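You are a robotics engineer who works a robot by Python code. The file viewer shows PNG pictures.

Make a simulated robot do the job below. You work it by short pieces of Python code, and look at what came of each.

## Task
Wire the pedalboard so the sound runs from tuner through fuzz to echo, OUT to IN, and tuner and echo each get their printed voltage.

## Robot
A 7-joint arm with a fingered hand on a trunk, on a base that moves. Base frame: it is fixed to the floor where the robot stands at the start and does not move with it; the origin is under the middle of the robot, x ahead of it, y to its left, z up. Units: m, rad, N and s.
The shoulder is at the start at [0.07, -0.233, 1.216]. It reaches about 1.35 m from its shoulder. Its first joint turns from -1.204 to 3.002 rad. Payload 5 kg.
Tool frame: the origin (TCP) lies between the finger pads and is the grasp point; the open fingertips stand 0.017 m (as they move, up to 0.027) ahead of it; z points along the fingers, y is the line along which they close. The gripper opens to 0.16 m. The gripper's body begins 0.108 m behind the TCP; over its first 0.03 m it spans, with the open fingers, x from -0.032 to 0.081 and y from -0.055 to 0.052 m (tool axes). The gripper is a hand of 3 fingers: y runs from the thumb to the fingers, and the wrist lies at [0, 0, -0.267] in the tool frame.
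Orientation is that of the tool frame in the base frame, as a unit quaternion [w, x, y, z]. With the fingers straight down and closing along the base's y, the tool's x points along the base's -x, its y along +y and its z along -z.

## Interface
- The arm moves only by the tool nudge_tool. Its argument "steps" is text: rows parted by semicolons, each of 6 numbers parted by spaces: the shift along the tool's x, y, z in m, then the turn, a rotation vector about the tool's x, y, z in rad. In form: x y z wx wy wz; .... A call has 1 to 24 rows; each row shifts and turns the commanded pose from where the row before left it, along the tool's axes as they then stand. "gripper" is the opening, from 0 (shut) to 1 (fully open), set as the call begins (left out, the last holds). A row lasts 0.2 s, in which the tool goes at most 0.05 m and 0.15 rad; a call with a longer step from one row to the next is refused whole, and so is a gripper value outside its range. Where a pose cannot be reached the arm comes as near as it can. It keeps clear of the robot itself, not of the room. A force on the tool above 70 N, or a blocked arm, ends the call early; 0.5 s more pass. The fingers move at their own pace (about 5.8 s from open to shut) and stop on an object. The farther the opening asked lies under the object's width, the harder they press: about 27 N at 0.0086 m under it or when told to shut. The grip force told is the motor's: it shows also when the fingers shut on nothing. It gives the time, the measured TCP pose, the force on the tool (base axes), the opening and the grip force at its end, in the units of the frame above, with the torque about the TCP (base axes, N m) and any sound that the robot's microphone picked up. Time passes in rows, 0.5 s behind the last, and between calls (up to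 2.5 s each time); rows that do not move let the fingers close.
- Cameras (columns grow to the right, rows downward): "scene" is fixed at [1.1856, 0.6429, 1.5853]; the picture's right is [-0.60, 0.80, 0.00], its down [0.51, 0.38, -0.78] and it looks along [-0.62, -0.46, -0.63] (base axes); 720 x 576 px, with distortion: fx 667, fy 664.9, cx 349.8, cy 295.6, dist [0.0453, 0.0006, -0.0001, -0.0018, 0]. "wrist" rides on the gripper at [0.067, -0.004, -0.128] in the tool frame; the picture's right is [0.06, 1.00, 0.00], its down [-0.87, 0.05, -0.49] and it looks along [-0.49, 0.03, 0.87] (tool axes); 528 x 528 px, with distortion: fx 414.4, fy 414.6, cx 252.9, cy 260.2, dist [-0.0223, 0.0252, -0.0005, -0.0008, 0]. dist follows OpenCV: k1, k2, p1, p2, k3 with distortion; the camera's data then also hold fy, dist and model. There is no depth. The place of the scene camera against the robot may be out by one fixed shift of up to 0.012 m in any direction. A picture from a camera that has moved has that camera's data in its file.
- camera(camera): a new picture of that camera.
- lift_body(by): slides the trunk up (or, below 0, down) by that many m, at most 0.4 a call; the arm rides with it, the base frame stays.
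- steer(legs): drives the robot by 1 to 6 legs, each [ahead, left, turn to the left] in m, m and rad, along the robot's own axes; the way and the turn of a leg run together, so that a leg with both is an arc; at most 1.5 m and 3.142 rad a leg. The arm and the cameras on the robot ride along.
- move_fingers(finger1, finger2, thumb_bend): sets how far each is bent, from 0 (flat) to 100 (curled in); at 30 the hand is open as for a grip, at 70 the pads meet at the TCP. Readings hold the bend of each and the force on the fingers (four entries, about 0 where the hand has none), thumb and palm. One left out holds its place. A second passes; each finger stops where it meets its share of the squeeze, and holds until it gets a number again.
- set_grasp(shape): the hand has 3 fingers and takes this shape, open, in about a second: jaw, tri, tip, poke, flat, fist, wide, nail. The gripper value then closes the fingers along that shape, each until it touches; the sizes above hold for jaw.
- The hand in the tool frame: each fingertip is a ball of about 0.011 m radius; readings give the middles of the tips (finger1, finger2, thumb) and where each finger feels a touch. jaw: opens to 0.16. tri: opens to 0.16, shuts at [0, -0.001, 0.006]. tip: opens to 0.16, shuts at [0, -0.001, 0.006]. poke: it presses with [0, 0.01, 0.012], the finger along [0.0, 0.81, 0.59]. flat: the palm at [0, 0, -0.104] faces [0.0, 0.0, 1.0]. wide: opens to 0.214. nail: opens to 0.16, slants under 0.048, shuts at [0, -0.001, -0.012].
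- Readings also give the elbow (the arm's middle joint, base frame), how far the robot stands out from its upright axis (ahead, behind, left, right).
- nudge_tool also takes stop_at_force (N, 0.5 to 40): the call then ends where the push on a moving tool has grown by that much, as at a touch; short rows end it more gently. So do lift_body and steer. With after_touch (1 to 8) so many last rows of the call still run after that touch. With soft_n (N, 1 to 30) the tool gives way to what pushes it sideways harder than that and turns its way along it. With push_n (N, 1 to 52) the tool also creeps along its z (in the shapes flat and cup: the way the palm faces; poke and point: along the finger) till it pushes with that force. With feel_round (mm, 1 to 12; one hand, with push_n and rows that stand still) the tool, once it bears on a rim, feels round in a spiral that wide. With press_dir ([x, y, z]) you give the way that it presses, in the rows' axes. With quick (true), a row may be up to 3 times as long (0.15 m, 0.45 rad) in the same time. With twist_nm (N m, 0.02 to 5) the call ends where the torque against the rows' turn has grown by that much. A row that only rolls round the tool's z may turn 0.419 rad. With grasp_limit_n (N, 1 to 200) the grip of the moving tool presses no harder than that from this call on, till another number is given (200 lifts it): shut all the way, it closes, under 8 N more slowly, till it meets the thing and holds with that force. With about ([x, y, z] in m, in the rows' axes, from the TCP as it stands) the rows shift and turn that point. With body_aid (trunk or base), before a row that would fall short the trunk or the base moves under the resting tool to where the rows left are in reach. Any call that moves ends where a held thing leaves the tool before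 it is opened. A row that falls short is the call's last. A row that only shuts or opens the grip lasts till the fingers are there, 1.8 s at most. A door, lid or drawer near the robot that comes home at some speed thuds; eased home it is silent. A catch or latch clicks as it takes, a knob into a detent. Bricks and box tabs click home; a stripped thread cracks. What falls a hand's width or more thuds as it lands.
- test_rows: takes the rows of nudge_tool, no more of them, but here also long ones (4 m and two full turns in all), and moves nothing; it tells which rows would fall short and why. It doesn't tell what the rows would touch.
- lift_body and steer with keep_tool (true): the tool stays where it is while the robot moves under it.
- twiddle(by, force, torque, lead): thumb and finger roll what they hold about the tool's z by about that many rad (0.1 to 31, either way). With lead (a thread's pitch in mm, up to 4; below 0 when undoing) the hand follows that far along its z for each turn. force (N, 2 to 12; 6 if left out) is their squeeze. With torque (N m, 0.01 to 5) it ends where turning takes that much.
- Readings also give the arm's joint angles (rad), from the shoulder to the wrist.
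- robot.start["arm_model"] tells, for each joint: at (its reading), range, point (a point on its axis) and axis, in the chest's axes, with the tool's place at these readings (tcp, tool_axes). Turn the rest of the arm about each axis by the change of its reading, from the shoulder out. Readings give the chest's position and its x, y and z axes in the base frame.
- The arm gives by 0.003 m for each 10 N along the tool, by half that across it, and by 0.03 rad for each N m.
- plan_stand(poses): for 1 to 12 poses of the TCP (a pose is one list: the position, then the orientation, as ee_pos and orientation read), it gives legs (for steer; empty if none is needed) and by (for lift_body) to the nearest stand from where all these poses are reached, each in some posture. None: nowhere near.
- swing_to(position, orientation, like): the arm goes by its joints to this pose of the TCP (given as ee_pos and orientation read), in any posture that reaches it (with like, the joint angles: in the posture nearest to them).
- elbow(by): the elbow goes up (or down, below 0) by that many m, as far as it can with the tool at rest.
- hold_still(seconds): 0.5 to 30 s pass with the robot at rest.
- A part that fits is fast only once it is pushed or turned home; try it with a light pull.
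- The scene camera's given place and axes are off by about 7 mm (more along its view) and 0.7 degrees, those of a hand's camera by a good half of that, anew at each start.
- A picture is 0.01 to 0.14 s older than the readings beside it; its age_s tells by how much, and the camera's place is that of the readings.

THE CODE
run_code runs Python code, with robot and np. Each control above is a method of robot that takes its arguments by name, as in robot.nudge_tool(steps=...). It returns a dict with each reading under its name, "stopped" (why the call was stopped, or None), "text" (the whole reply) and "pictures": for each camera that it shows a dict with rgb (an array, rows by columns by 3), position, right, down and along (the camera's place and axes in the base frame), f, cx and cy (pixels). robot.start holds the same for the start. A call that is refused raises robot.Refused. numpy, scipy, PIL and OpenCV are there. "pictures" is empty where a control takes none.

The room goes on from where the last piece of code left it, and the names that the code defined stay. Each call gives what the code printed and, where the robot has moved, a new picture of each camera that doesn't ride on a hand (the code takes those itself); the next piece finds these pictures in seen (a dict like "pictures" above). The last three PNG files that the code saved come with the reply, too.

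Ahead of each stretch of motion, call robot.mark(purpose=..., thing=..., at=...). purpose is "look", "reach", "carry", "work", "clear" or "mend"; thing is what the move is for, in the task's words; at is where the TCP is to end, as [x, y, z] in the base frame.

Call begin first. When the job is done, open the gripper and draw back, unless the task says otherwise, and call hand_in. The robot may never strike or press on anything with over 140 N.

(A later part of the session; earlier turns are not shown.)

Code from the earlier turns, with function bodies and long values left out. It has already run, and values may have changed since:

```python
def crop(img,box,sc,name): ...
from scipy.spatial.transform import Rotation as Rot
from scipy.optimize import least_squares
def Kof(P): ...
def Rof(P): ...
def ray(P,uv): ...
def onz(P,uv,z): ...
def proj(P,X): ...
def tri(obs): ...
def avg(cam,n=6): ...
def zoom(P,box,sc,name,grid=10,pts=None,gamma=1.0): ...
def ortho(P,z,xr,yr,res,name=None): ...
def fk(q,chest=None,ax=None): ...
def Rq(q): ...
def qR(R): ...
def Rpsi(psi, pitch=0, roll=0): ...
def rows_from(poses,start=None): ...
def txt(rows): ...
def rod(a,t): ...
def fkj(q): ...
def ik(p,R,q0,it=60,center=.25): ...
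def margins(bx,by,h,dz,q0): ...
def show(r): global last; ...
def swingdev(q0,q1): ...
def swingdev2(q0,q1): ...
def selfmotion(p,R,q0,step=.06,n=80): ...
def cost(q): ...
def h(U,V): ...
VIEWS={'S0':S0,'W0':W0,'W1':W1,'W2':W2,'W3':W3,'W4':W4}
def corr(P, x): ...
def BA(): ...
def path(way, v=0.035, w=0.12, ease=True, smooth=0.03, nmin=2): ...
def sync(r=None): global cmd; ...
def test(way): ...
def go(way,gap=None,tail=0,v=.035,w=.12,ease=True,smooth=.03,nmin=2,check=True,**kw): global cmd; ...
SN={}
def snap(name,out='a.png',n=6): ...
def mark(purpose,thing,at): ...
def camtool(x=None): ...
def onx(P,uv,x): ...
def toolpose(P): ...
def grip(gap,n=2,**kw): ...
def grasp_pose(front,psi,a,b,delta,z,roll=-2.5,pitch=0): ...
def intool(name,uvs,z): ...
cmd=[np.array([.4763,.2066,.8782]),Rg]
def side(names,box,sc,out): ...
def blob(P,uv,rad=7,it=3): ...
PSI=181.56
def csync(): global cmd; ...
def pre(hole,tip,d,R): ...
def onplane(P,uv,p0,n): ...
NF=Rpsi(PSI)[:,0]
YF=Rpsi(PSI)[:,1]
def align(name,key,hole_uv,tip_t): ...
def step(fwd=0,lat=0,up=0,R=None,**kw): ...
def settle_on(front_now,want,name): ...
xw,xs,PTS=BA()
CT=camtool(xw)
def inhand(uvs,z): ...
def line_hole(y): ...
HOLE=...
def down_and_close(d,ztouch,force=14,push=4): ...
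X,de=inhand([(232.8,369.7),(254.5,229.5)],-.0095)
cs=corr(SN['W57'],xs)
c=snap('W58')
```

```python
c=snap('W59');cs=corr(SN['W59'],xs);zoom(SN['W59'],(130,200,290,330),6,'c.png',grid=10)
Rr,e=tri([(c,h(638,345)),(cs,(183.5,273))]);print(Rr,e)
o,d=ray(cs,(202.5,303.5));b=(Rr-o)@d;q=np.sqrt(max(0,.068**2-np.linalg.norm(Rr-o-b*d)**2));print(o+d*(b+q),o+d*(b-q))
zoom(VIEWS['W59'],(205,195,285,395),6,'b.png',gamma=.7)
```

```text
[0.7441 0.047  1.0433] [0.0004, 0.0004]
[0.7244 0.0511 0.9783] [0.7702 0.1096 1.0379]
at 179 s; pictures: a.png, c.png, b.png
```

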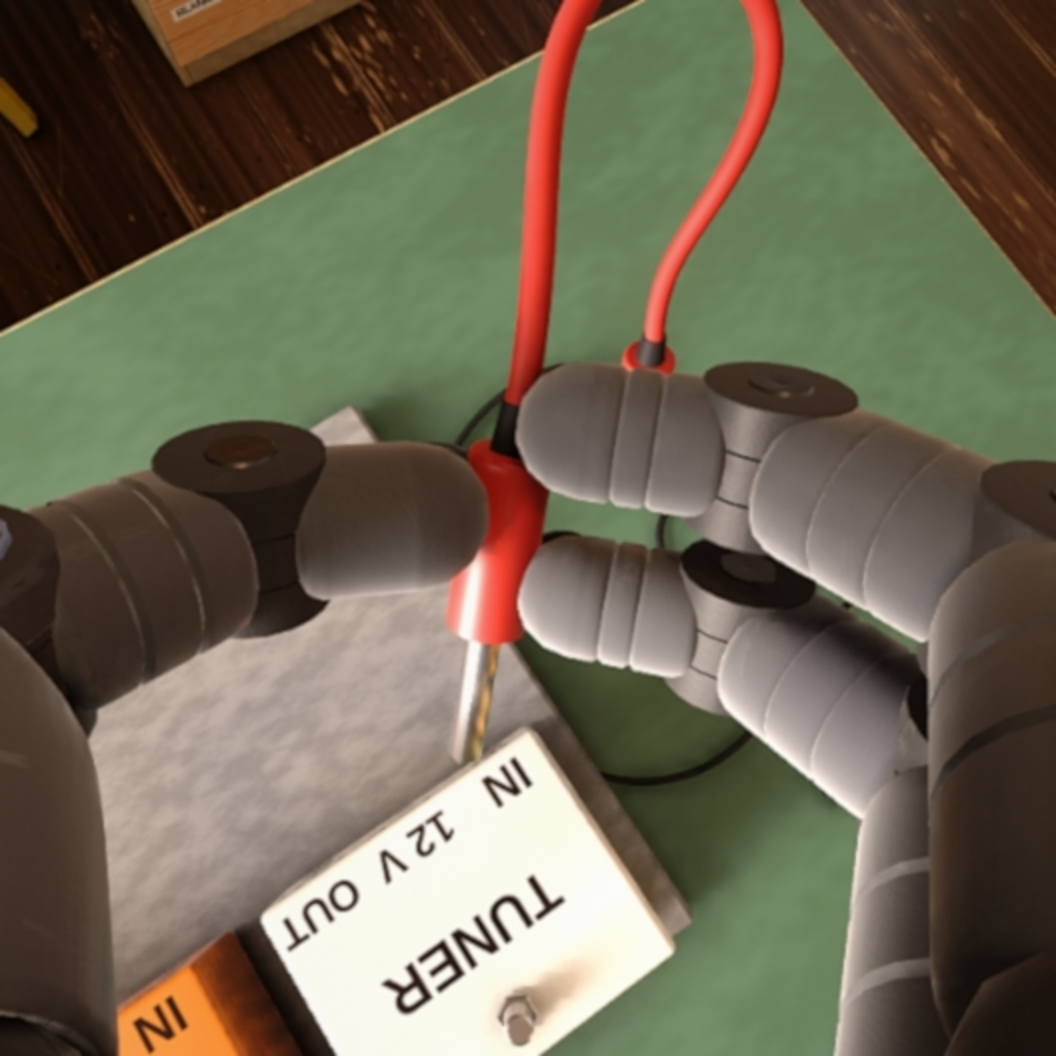

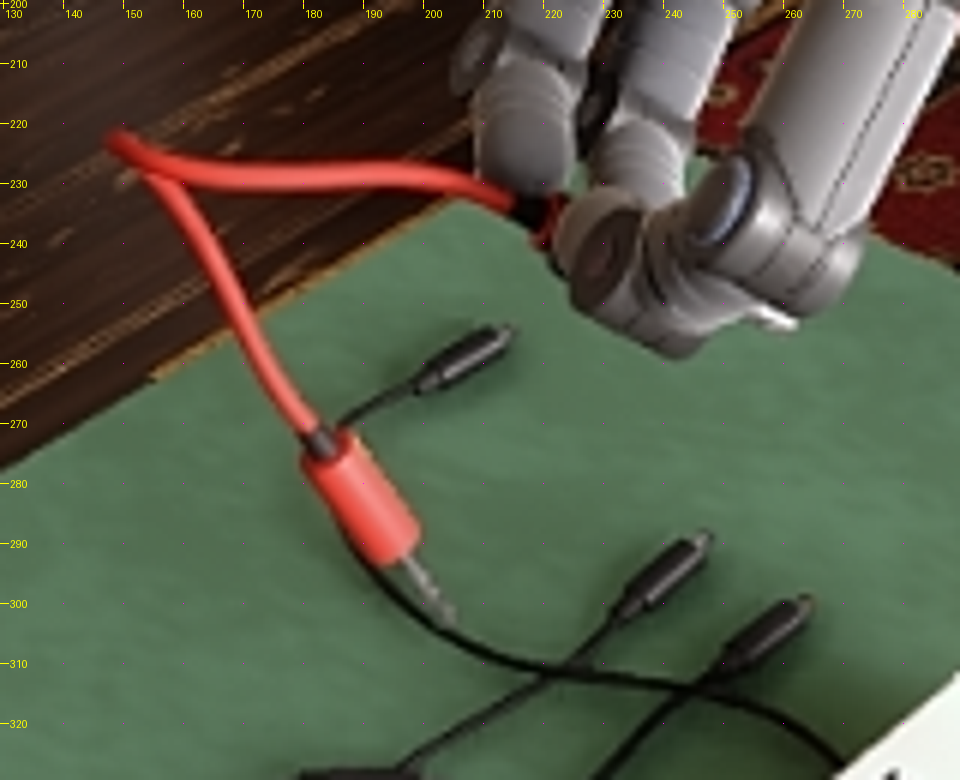

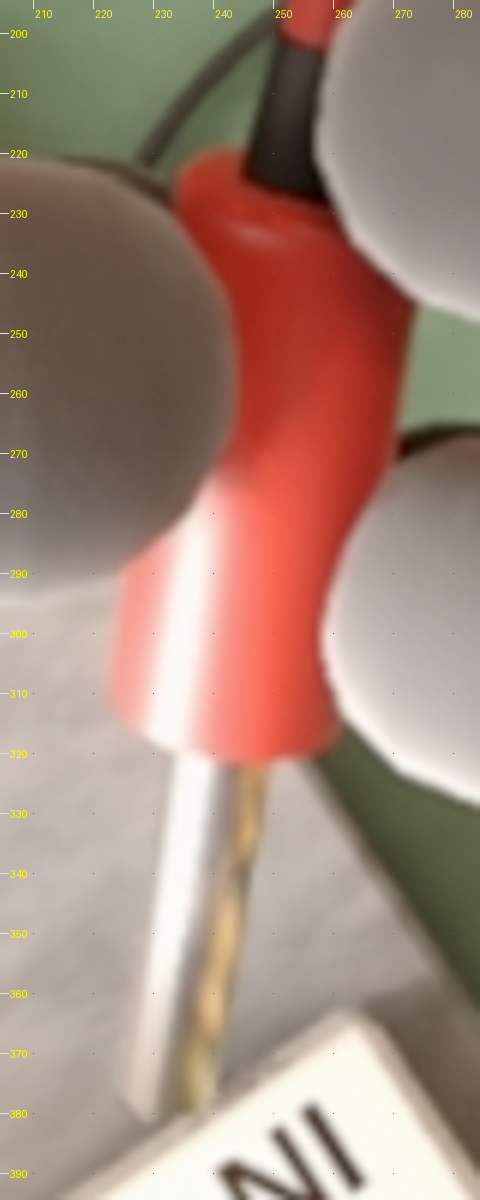

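```python
def inhand3(rear_uv,tip_uv,zr,L):
    Rr=onz(CT,rear_uv,zr);o,d=ray(CT,tip_uv);b=(Rr-o)@d;T=o+d*(b+np.sqrt(L**2-np.linalg.norm(Rr-o-b*d)**2));u=(Rr-T)/L
    print('rear',(Rr*1e3).round(1),'tip',(T*1e3).round(1),'delta %.1f tipup %.1f'%(np.degrees(np.arctan2(u[1],u[0])),np.degrees(np.arcsin(u[2]))),'z at f2 %.1f f1 %.1f'%tuple(1e3*(Rr[2]+u[2]/u[0]*(x-Rr[0])) for x in(-.015,.015)))
    return T,u
for zr in (-.005,-.006,-.007): T,u=inhand3((253.7,226.5),(230.7,378),zr,.0599)
tip,u=inhand3((253.7,226.5),(230.7,378),-.006,.0599)
def Rins(u,roll=0):
    # tool orientation that lays the plug's backward axis u (tool frame) along the face normal
    z=np.array([0,0,1.])-u*u[2];z/=np.linalg.norm(z);A=np.array([u,np.cross(z,u),z]).T
    return Rpsi(PSI,0,roll)@A.T
Ri=Rins(u);print(Ri)
mark('carry','red patch lead',pre(HOLE['fIN'],tip,.005,Ri))
r=go([([.765,.235,1.03],Rpsi(160,-32)),([.775,.255,.975],Rpsi(168,-22)),([.77,.275,.92],Rpsi(176,-13))],v=.016,w=.07,smooth=.05)
c=snap('W60');zoom(SN['W60'],(200,260,440,520),4,'c.png',grid=20);side(['W59','W60'],(205,200,285,400),4,'b.png')
```

```text
rear [ 7.3  1.  -5. ] tip [-51.7  -4.2 -13.3] delta 5.0 tipup 8.0 z at f2 -8.2 f1 -3.9
rear [ 7.8  1.  -6. ] tip [-51.4  -4.2 -13.7] delta 5.0 tipup 7.4 z at f2 -9.0 f1 -5.1
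rear [ 8.3  1.  -7. ] tip [-51.   -4.2 -14.1] delta 5.0 tipup 6.8 z at f2 -9.8 f1 -6.2
rear [ 7.8  1.  -6. ] tip [-51.4  -4.2 -13.7] delta 5.0 tipup 7.4 z at f2 -9.0 f1 -5.1
[[ 0.9851  0.1137  0.1287]
 [ 0.1142 -0.9935  0.0035]
 [ 0.1283  0.0112 -0.9917]]
t 183.6 pos [0.7688, 0.276, 0.9181] psi 176.2 z [ 0.225 -0.005 -0.974] F [0.3, 0.1, 0.7] T [-0.05, 0.01, 0.02] gap 0.0059 gf 23.8 stopped None
   tips [[0.0144, 0.0113, -0.0127], [-0.0164, 0.0142, -0.0123], [0.0, -0.0137, -0.0137]] ff [12.3, 9.6, 0.0, 0.0, 17.7, 0.0] bend [74.0, 73.0, 86.0]
    {'touch': [[0.0131, 0.0041, -0.0049], [-0.0149, 0.0063, -0.0106], [-0.0018, -0.0064, -0.0099]], "joints allow a turn about the tool's z of": [4.712, -1.396]}
   err mm [-1.2  1.  -1.9] q [1.958, 0.389, -2.201, 1.939, -0.986, -0.068, -1.592]
at 184 s; pictures: scene, a.png, c.png, b.png
```

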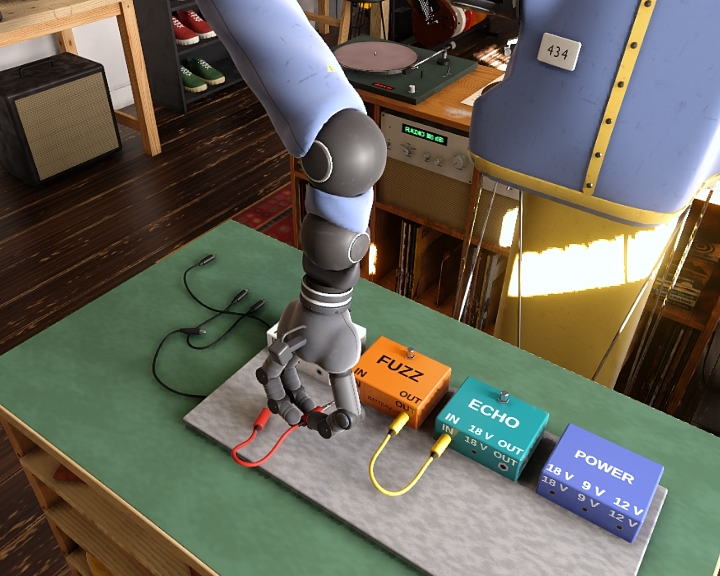

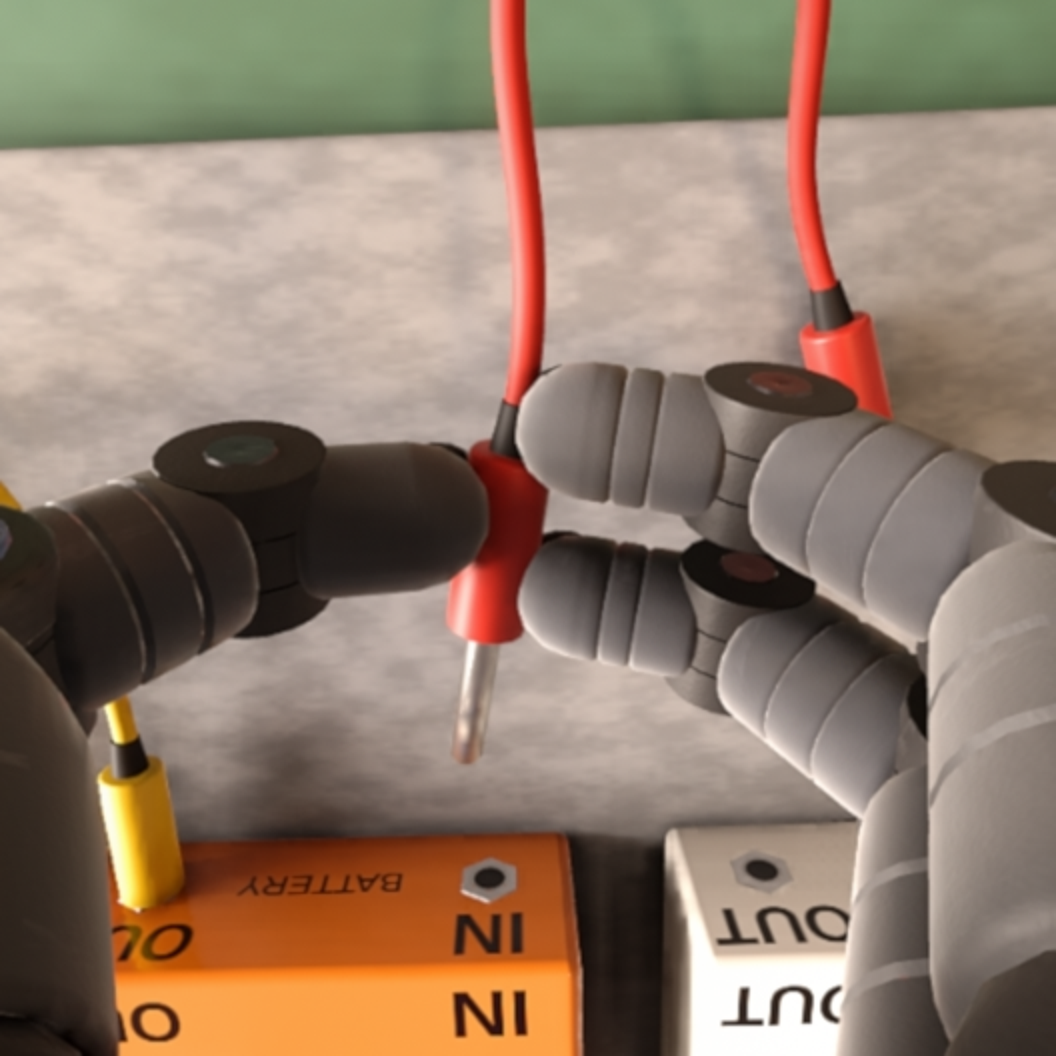

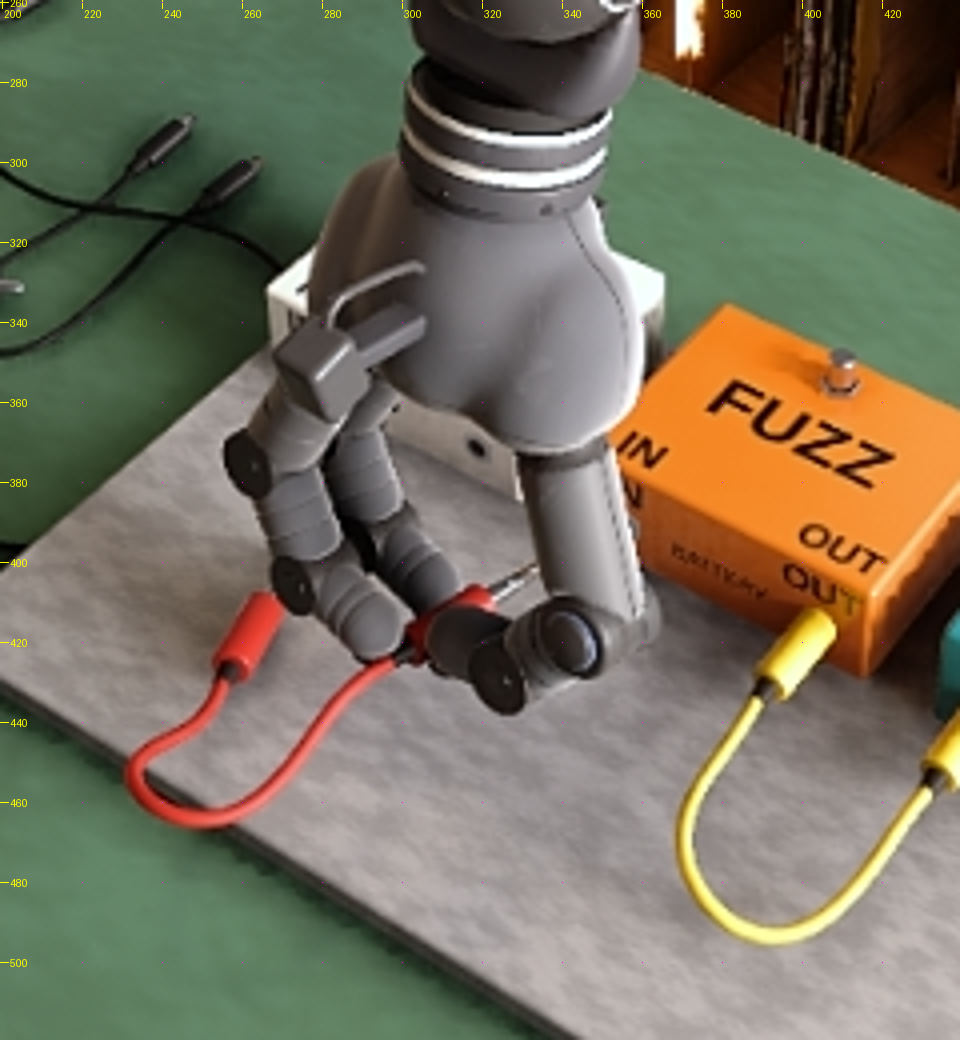

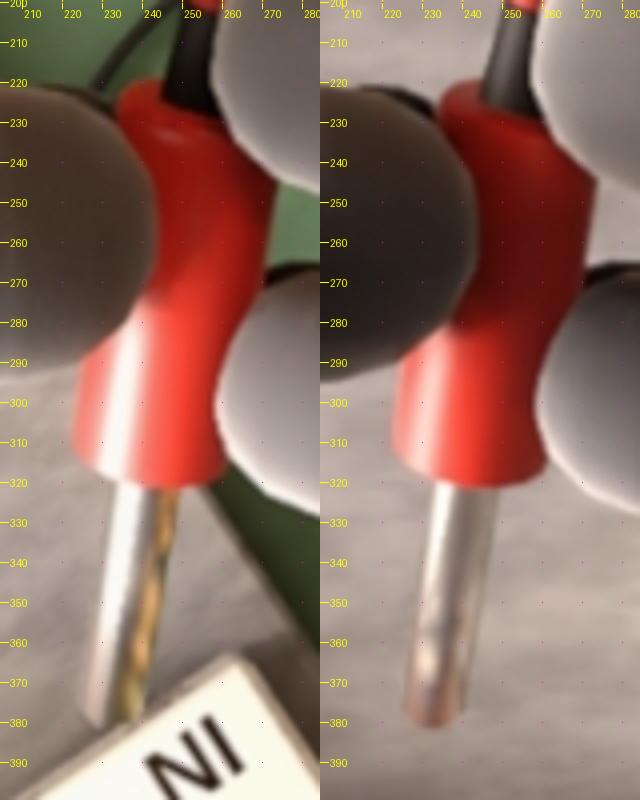

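```python
def tiltfit(front0,u0,feats,dv,zprior=None):
    def pts(x):
        R=Rot.from_rotvec(np.cross(u0,[0,0,1.])*x[2]).as_matrix();u=R@u0;up=R@np.array([0,0,-1.]);f=front0+u0*x[0]+[0,0,x[1]]
        return np.array([f+u*a+up*r for a,r in feats]),f,u
    v0=proj(CT,pts([0,0,0])[0])[:,1]
    def f(x):
        P,fr,u=pts(x);out=list((proj(CT,P)[:,1]-v0-dv)/.6)
        if zprior is not None: out.append((fr[2]+u[2]*zprior[0]-zprior[1])/.0007)
        return np.array(out)
    s=least_squares(f,[0,0,0],x_scale=[.001,.001,.02]);P,fr,u=pts(s.x)
    print('dx,dz',(s.x[:2]*1e3).round(2),'tipup %.1f'%np.degrees(s.x[2]),'res',s.fun.round(1));return fr,u
u0=(X[1]-X[0])/np.linalg.norm(X[1]-X[0]);f0=X[0]+u0*.028
for zp in (None,(.0085,-.0103)):
    fr,uu=tiltfit(f0,u0,[(.040,.0027),(.032,.004),(.032,-.0065),(0,.007),(-.028,.002)],np.array([-9,-3.7,-.6,-.5,7.5]),zp);print(fr,fr-uu*.028)
side(['W55','W60'],(225,195,280,245),12,'a.png')
cs=corr(SN['W60'],xs);c=corr(VIEWS['W60'],xw)
zoom(SN['W60'],(285,390,345,440),16,'b.png')
```

```text
dx,dz [ 0.92 -2.05] tipup 6.6 res [ 4.6 -3.5 -2.1  0.4  0.5]
[-0.0224 -0.0013 -0.0116] [-0.0501 -0.0035 -0.0148]
dx,dz [ 0.82 -1.9 ] tipup 6.7 res [ 4.6 -3.5 -2.   0.2  0.5 -0.2]
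[-0.0225 -0.0013 -0.0114] [-0.0502 -0.0036 -0.0147]
at 184 s; pictures: a.png, b.png
```

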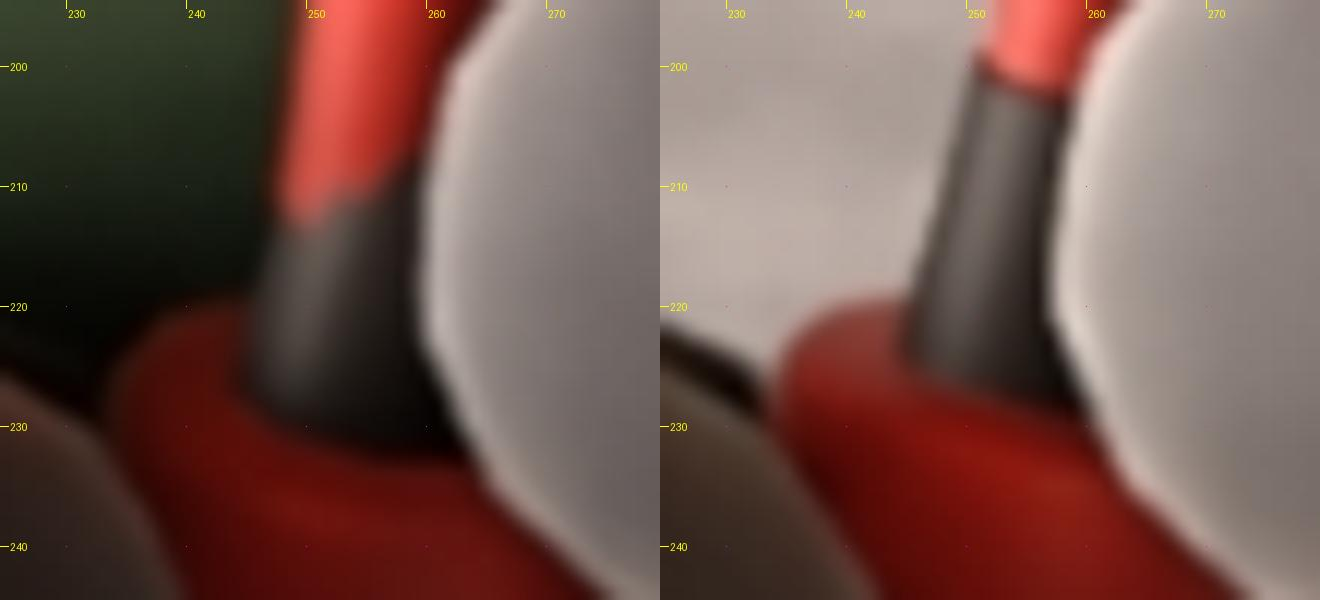

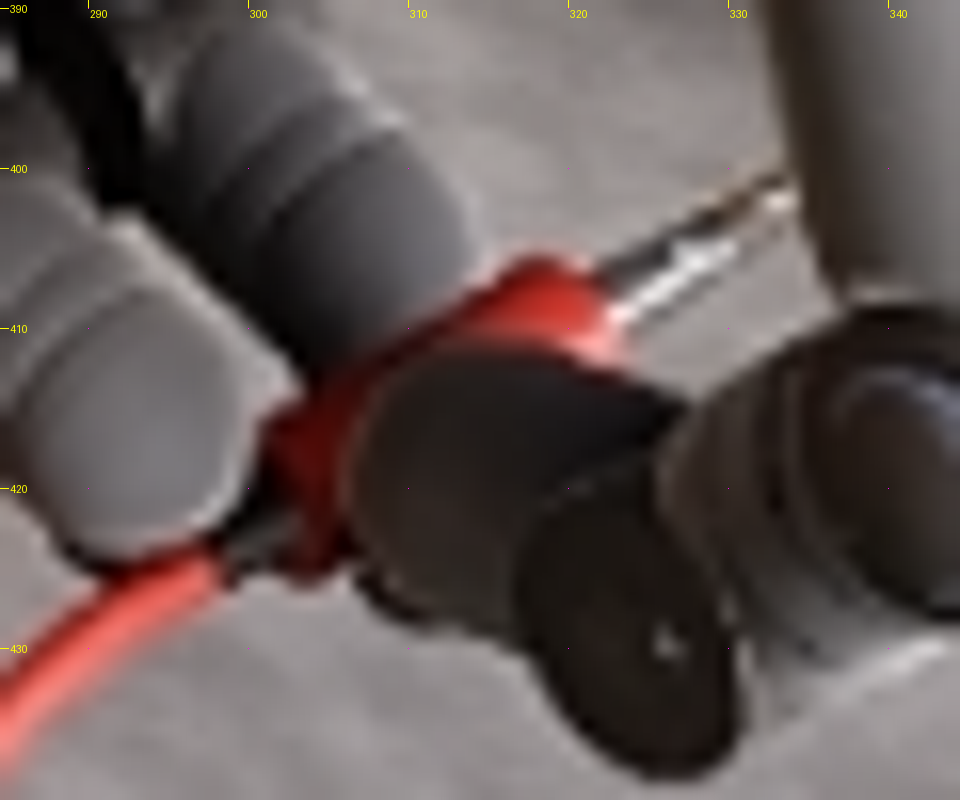

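```python
fr,uu=tiltfit(f0,u0,[(.032,-.0065),(0,.007),(-.028,.002)],np.array([-.2,-.5,7.5]),(.0085,-.0100));print(fr,fr-uu*.028)
tp,tR=toolpose(VIEWS['W60'])
for t in (3,7,11):
    ut=np.array([np.cos(np.radians(5)),np.sin(np.radians(5)),np.tan(np.radians(t))]);ut/=np.linalg.norm(ut)
    q=proj(cs,[tp+tR@(fr+ut*a) for a in(.032,0,-.02)]);print(t,q.round(1).tolist(),np.degrees(np.arctan2(*(q[2]-q[0])[::-1])))
print(np.degrees(np.arctan2(401.8-420.6,333-302.7)))
tip=onz(CT,(230.7,378),-.0140);u=np.array([np.cos(np.radians(5)),np.sin(np.radians(5)),np.tan(np.radians(6))]);u/=np.linalg.norm(u);Ri=Rins(u)
p=pre(HOLE['fIN'],tip,.006,Ri);print(tip,p)
r=go([(p+[.018,0,.004],Ri),(p+[0,0,.001],Ri)],v=.01,w=.07,tail=1,smooth=.06)
c=snap('W61');zoom(SN['W61'],(280,340,400,460),8,'c.png',grid=10);zoom(VIEWS['W61'],(195,300,275,420),9,'b.png',gamma=.8)
```

```text
dx,dz [-0.04 -0.97] tipup 6.6 res [-0.6  0.7  0.   0.7]
[-0.0234 -0.0014 -0.0105] [-0.0511 -0.0036 -0.0137]
3 [[301.2, 420.7], [319.5, 410.4], [330.5, 404.2]] -29.43801019568692
7 [[301.2, 422.0], [319.5, 410.4], [330.6, 403.4]] -32.31198099789487
11 [[301.2, 423.3], [319.5, 410.4], [330.6, 402.6]] -34.99676915375238
-31.818031445788655
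[-0.0511 -0.0042 -0.014 ] [0.7249 0.281  0.8849]
t 185.4 pos [0.7238, 0.2795, 0.8853] psi -173.3 z [ 0.107  0.01  -0.994] F [-0.1, -0.5, 0.1] T [0.02, -0.01, -0.01] gap 0.005 gf 23.5 stopped None
   tips [[0.0144, 0.0113, -0.0127], [-0.0152, 0.0131, -0.0113], [0.0, -0.0137, -0.0137]] ff [12.5, 11.1, 0.0, 0.1, 19.4, 0.1] bend [74.0, 73.0, 86.0]
    {'touch': [[0.013, 0.0042, -0.0047], [-0.0153, 0.0059, -0.009], [-0.0023, -0.0051, -0.0092]], "joints allow a turn about the tool's z of": [4.887, -1.222]}
   err mm [-1.1 -1.5 -0.6] q [1.92, 0.384, -2.213, 1.953, -0.967, 0.003, -1.758]
at 185 s; pictures: scene, a.png, c.png, b.png
```

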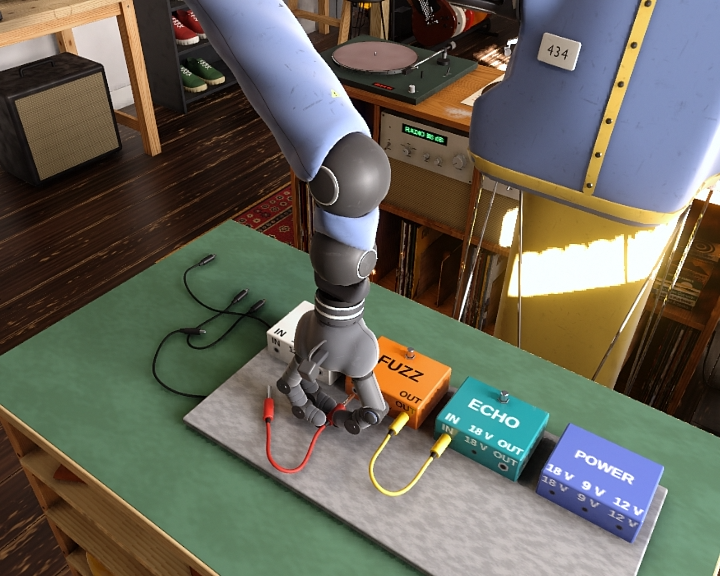

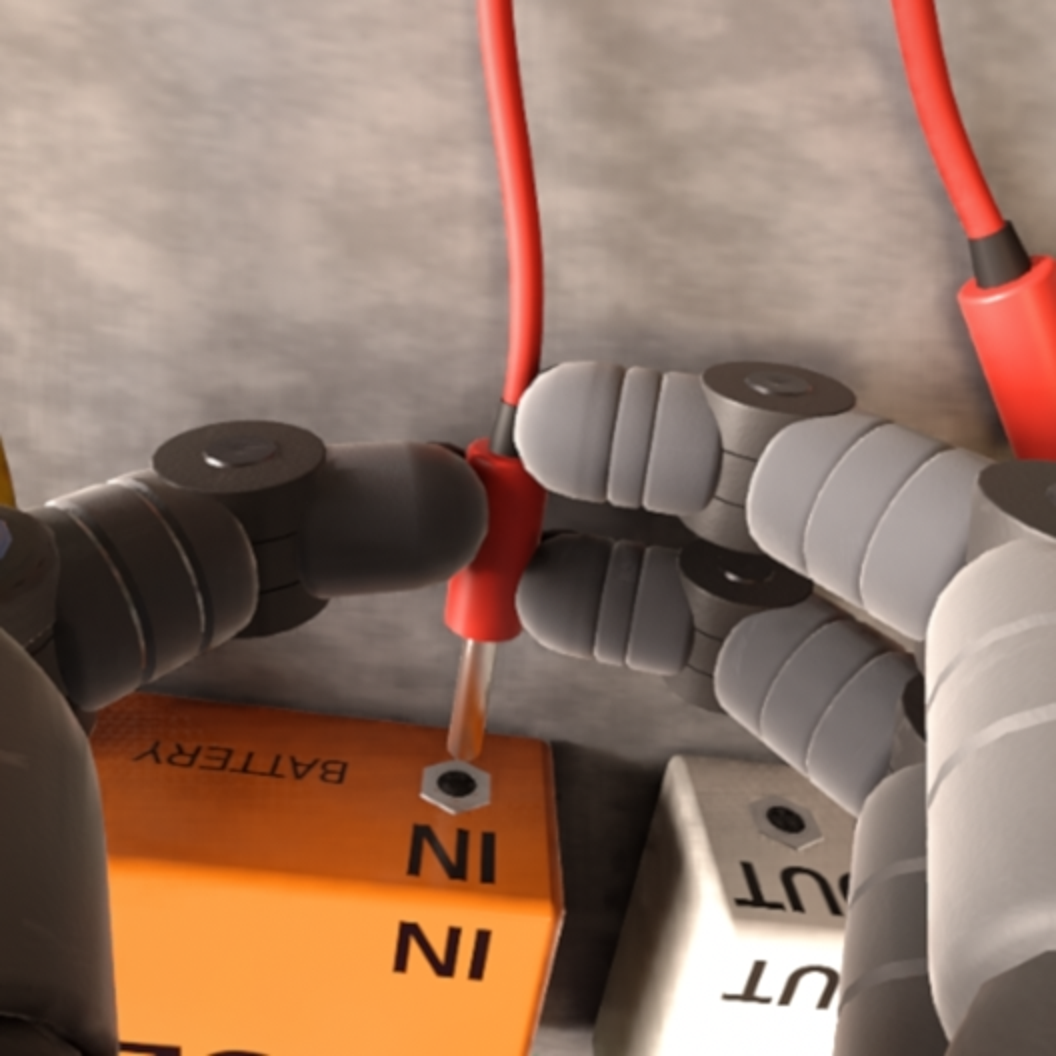

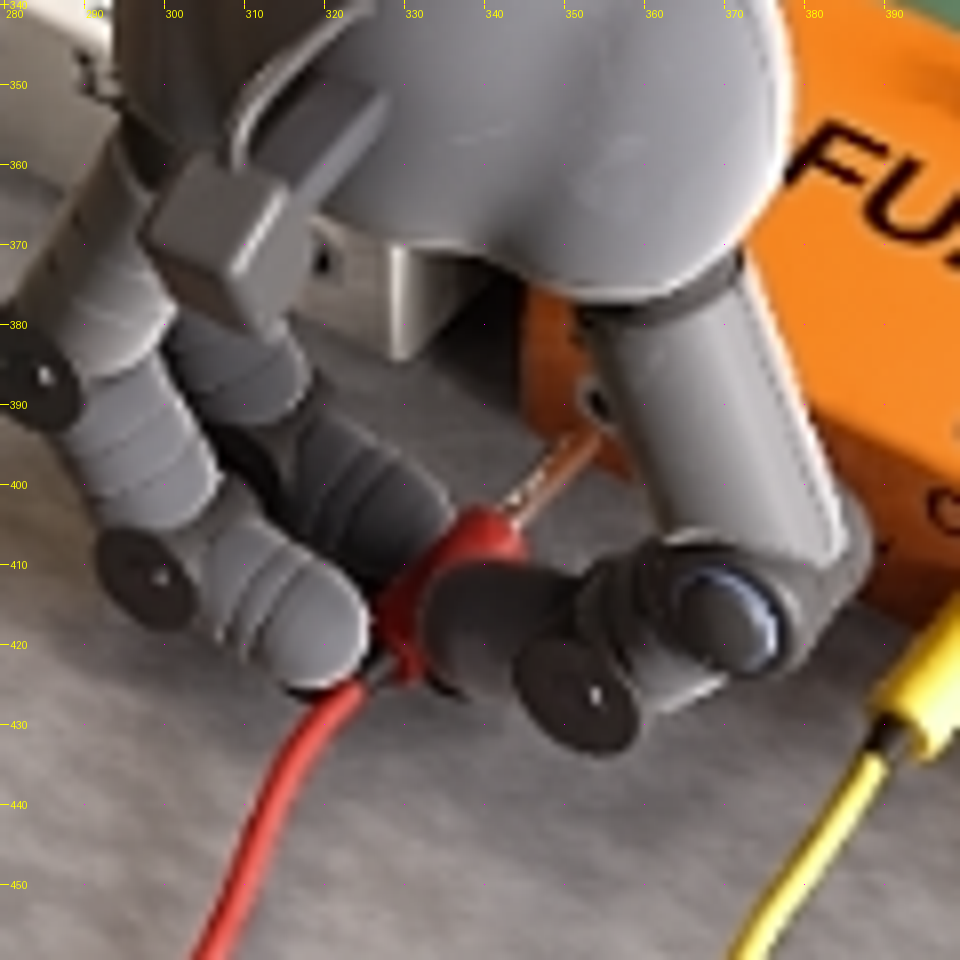

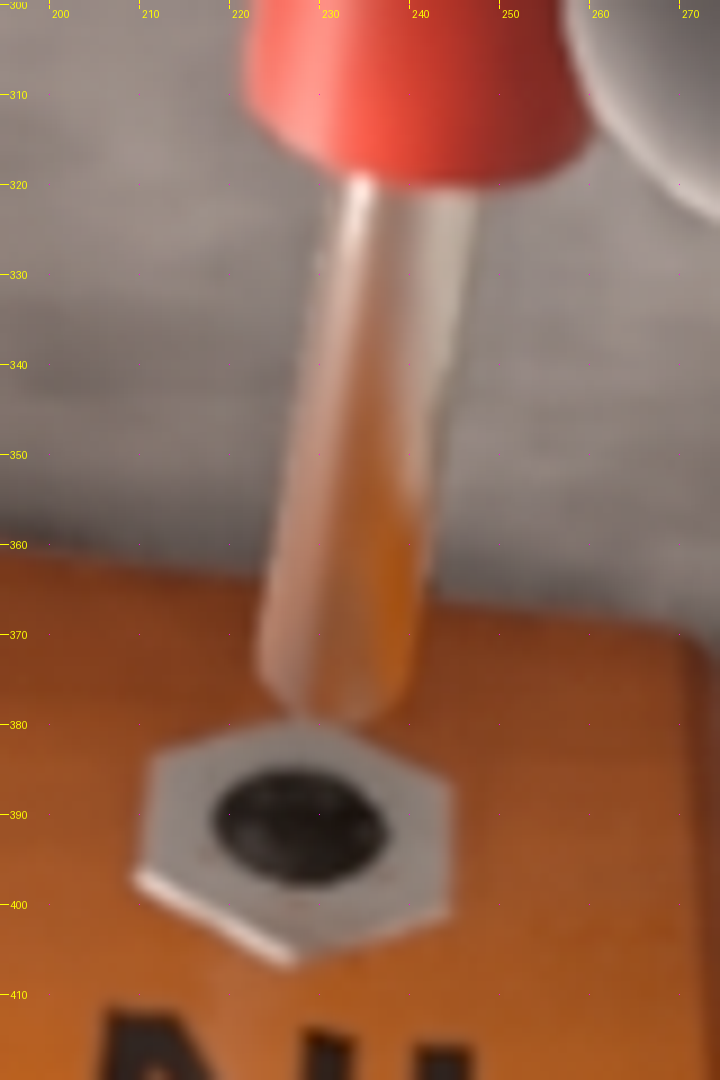

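```python
tip=onz(CT,(230.7,376.8),-.0133)
dist,lat,up=align('W61','fIN',(227.8,391.3),tip)
c=corr(VIEWS['W61'],xw);print('tOUT',onplane(c,h(786,820),HOLE['tOUT'],NF))
mark('work','red patch lead',cmd[0]-NF*(dist+.028))
r=go([(cmd[0]-NF*(dist-.003)+YF*lat+[0,0,up*.7],cmd[1]),(cmd[0]-NF*(dist+.006)+YF*lat+[0,0,up*.7],cmd[1])],v=.0015,ease=False,check=False,smooth=0,stop_at_force=3.5)
c=snap('W62');print(toolpose(VIEWS['W62'])[0]);side(['W61','W62'],(200,195,280,410),5,'b.png')
```

```text
hole [0.6665 0.2789 0.8944] tip [0.6711 0.2787 0.8917] dist 4.6 lateral(tool y) -0.35 up 2.73 tcp-cmd [-1.3 -0.5 -1.8]
tOUT [0.6682 0.2153 0.8945]
t 187.3 pos [0.7141, 0.2803, 0.8864] psi -173.4 z [ 0.108  0.008 -0.994] F [0.7, 0.7, 0.9] T [-0.01, 0.05, -0.06] gap 0.0049 gf 24.0 stopped None
   tips [[0.0147, 0.0122, -0.0129], [-0.0152, 0.0131, -0.0113], [0.0, -0.0137, -0.0137]] ff [11.9, 11.3, 0.0, 0.0, 19.5, 0.0] bend [74.0, 73.0, 86.0]
    {'touch': [[0.0147, 0.0044, -0.0047], [-0.0153, 0.0062, -0.0098], [-0.0018, -0.0064, -0.0097]], "joints allow a turn about the tool's z of": [4.887, -1.222]}
   err mm [-0.1 -0.7 -1.4] q [1.934, 0.384, -2.218, 1.979, -0.962, 0.002, -1.737]
[0.7137 0.2819 0.8866]
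at 187 s; pictures: scene, a.png, b.png
```

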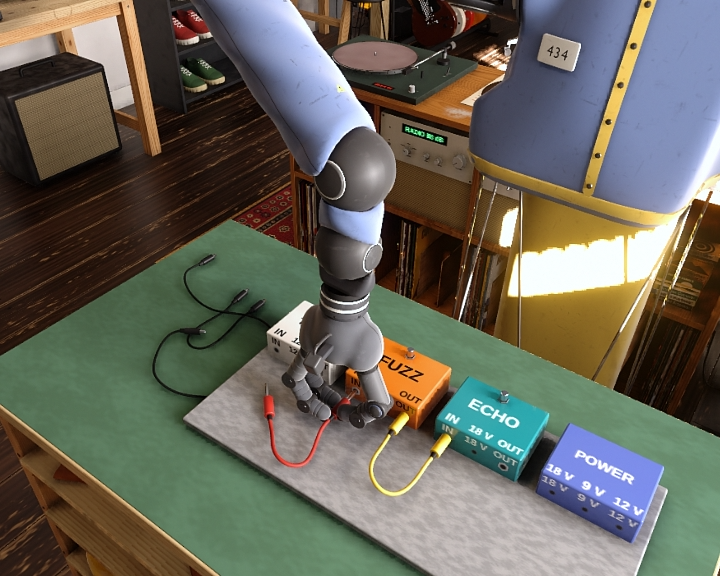

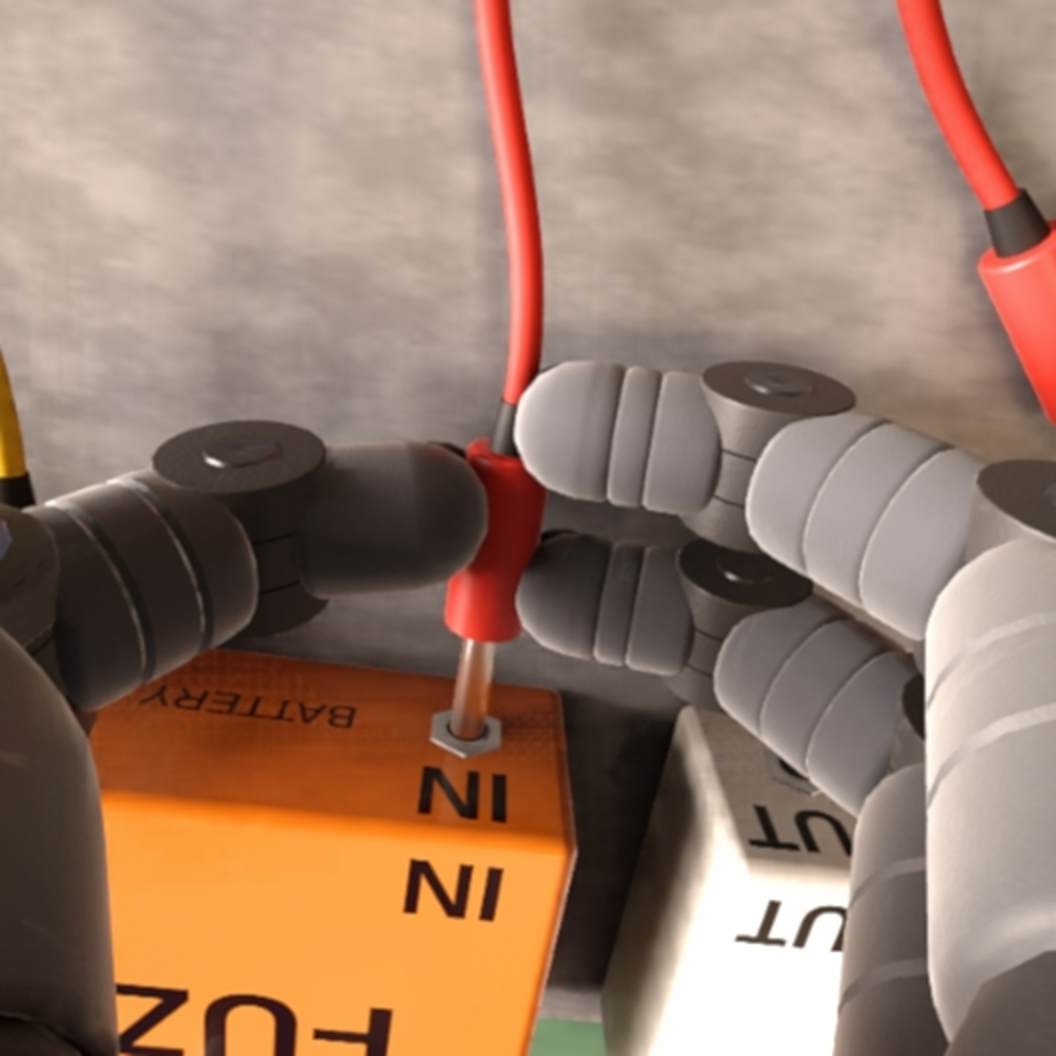

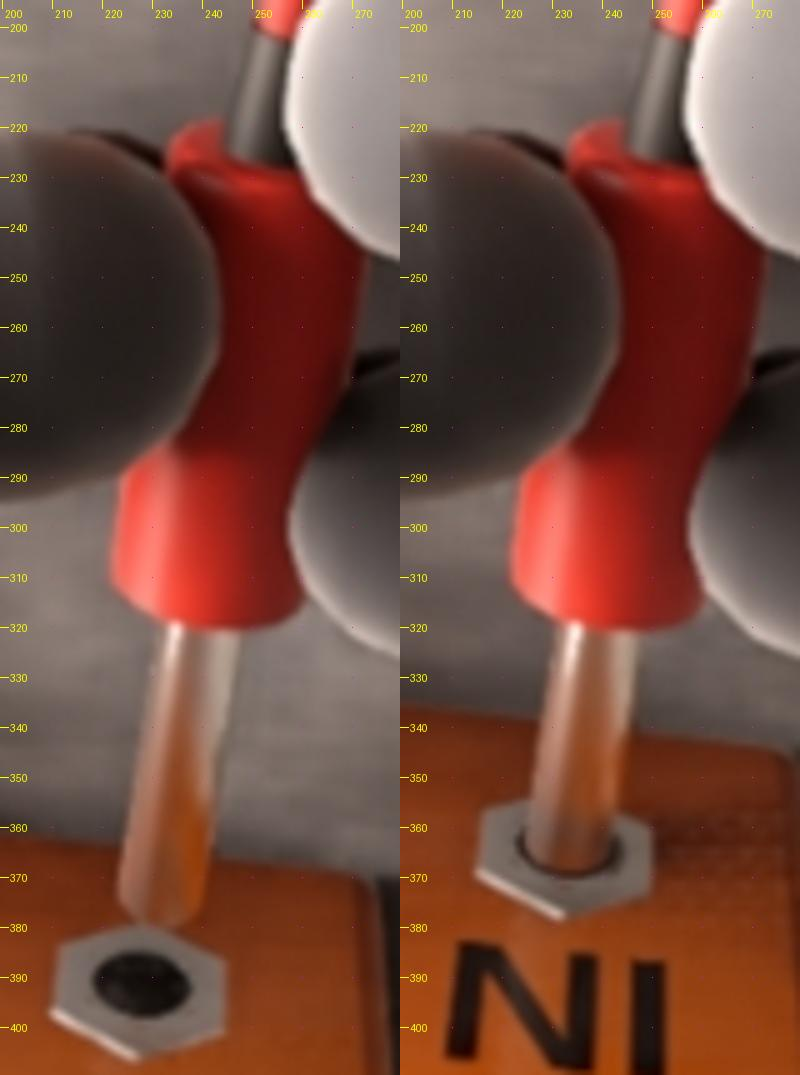

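```python
u2=np.array([np.cos(np.radians(6.5)),np.sin(np.radians(6.5)),np.tan(np.radians(3.5))]);u2/=np.linalg.norm(u2);R2=Rins(u2)
piv=np.array([-.012,0,-.009]);off=cmd[1]@piv-R2@piv
r=go([(cmd[0]-NF*.008,cmd[1]),(cmd[0]-NF*.017+off,R2),(cmd[0]-NF*.027+off,R2)],v=.002,ease=False,check=False,smooth=0,stop_at_force=20,tail=1)
c=snap('W63');print(toolpose(VIEWS['W63'])[0]);side(['W62','W63'],(200,195,280,380),6,'b.png')
```

```text
t 190.5 pos [0.691, 0.2805, 0.8881] psi -172.1 z [ 0.067  0.011 -0.998] F [14.6, 1.6, 3.5] T [0.04, 0.05, -0.09] gap 0.0042 gf 23.6 stopped None
   tips [[0.0157, 0.0121, -0.0132], [-0.015, 0.0128, -0.0105], [0.0, -0.0137, -0.0137]] ff [15.2, 9.6, 0.1, 0.0, 23.7, 0.1] bend [74.0, 73.0, 60.0]
    {'touch': [[0.0143, 0.0041, -0.0058], [-0.0142, 0.005, -0.0094], [-0.0021, -0.0053, -0.0093]], "joints allow a turn about the tool's z of": [4.887, -1.222]}
   err mm [ 4.1 -0.1  0.8] q [1.936, 0.393, -2.21, 2.009, -0.972, 0.028, -1.742]
[0.6916 0.2818 0.8889]
at 191 s; pictures: scene, a.png, b.png
```

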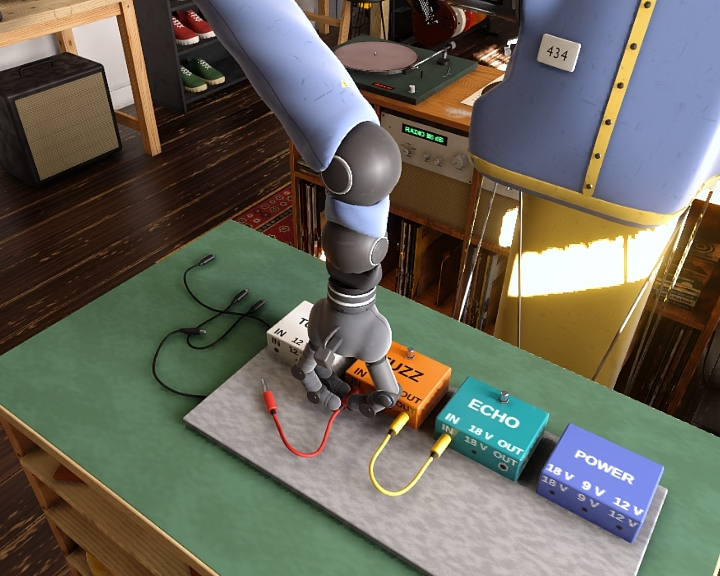

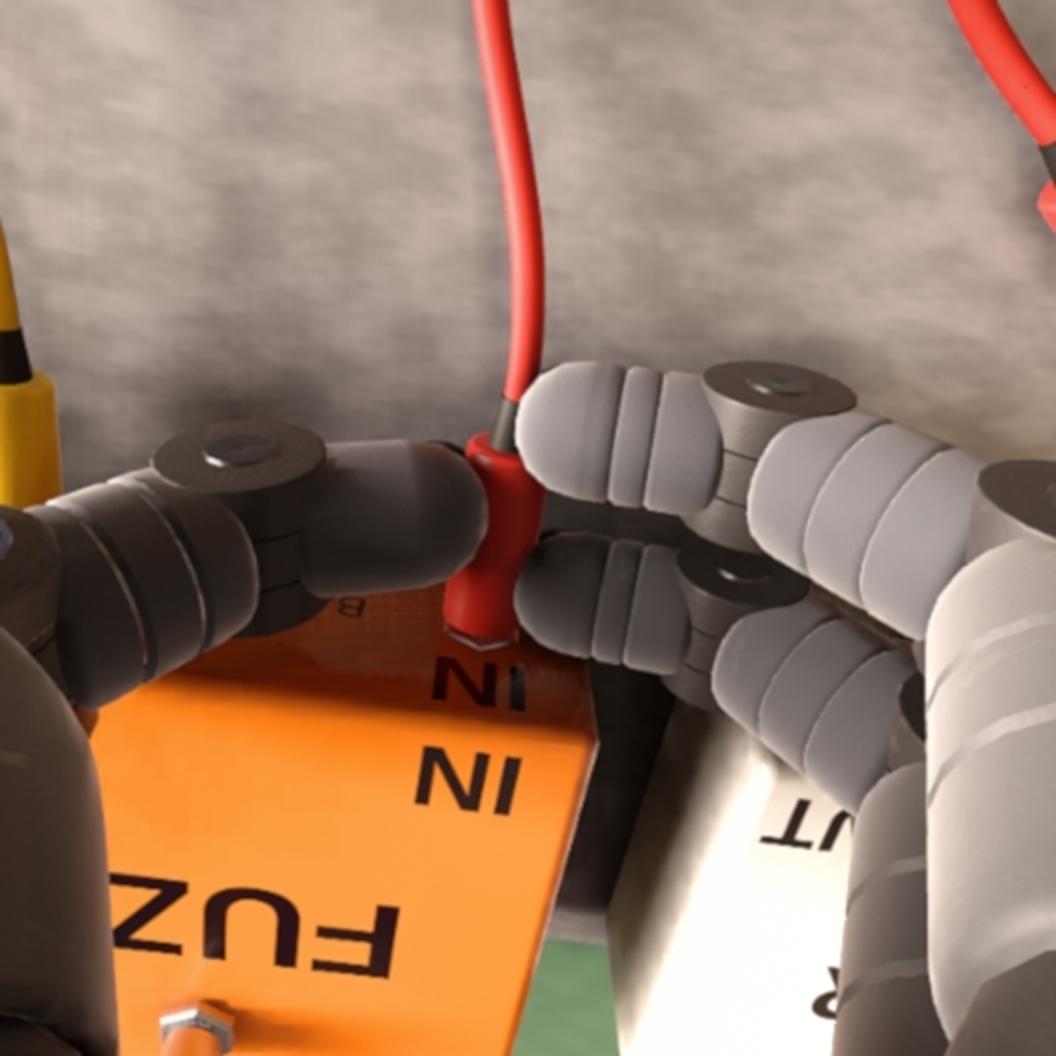

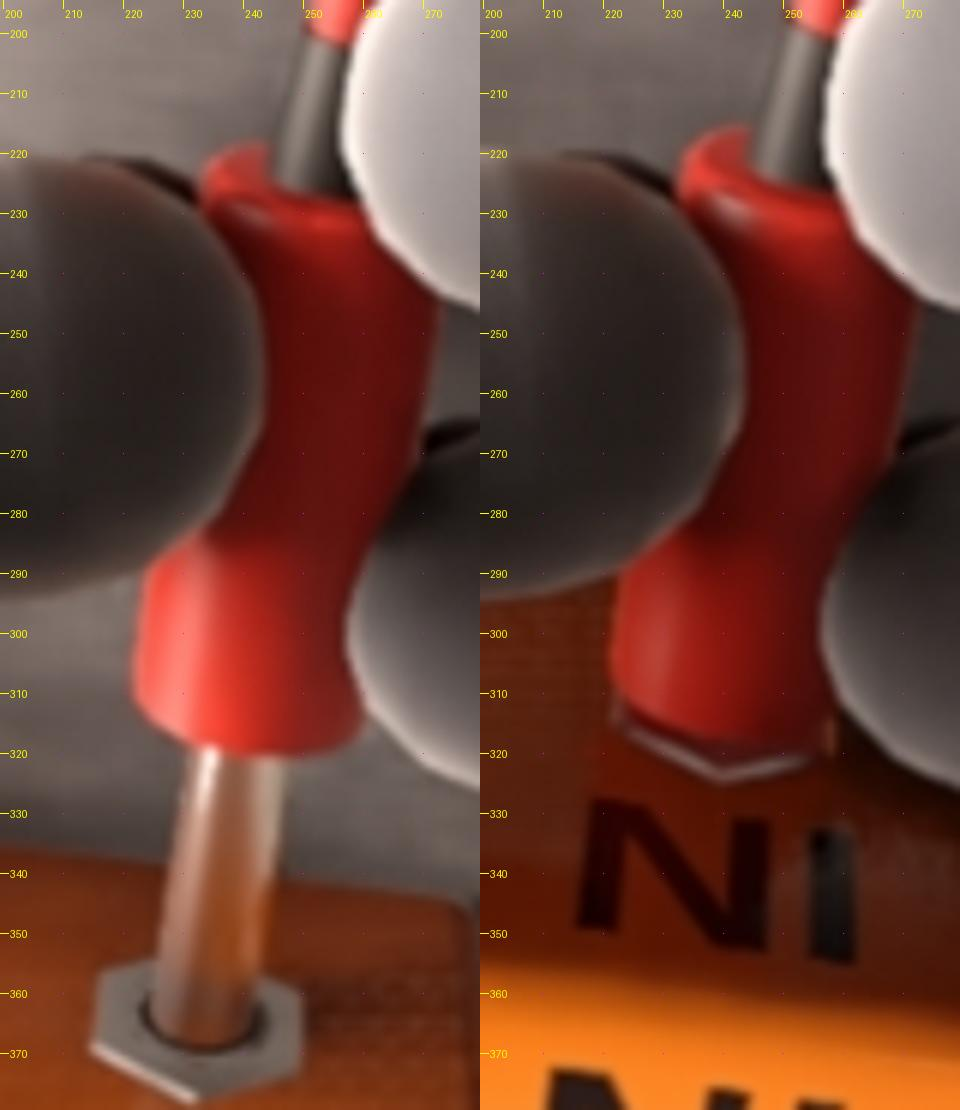

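```python
r=step(.003,-.0003,.0006,v=.001,tail=1,stop_at_force=14)
c=snap('W64');print(toolpose(VIEWS['W64'])[0]);side(['W63','W64'],(200,195,280,380),6,'b.png')
```

```text
t 191.8 pos [0.6889, 0.2811, 0.8891] psi -172.1 z [ 0.067  0.011 -0.998] F [16.4, 1.1, 0.9] T [-0.01, 0.06, -0.04] gap 0.0042 gf 23.7 stopped None
   tips [[0.015, 0.0121, -0.0123], [-0.015, 0.0128, -0.0105], [0.0, -0.0137, -0.0137]] ff [15.7, 10.9, 0.0, 0.0, 23.4, 0.1] bend [74.0, 73.0, 60.0]
    {'touch': [[0.0147, 0.0037, -0.0048], [-0.0149, 0.0057, -0.0104], [-0.002, -0.0063, -0.008]], "joints allow a turn about the tool's z of": [4.887, -1.222], 'heard': 'snap'}
   err mm [5.  0.3 1.2] q [1.936, 0.393, -2.208, 2.016, -0.974, 0.024, -1.738]
[0.6901 0.28   0.8894]
at 192 s; pictures: scene, a.png, b.png
```

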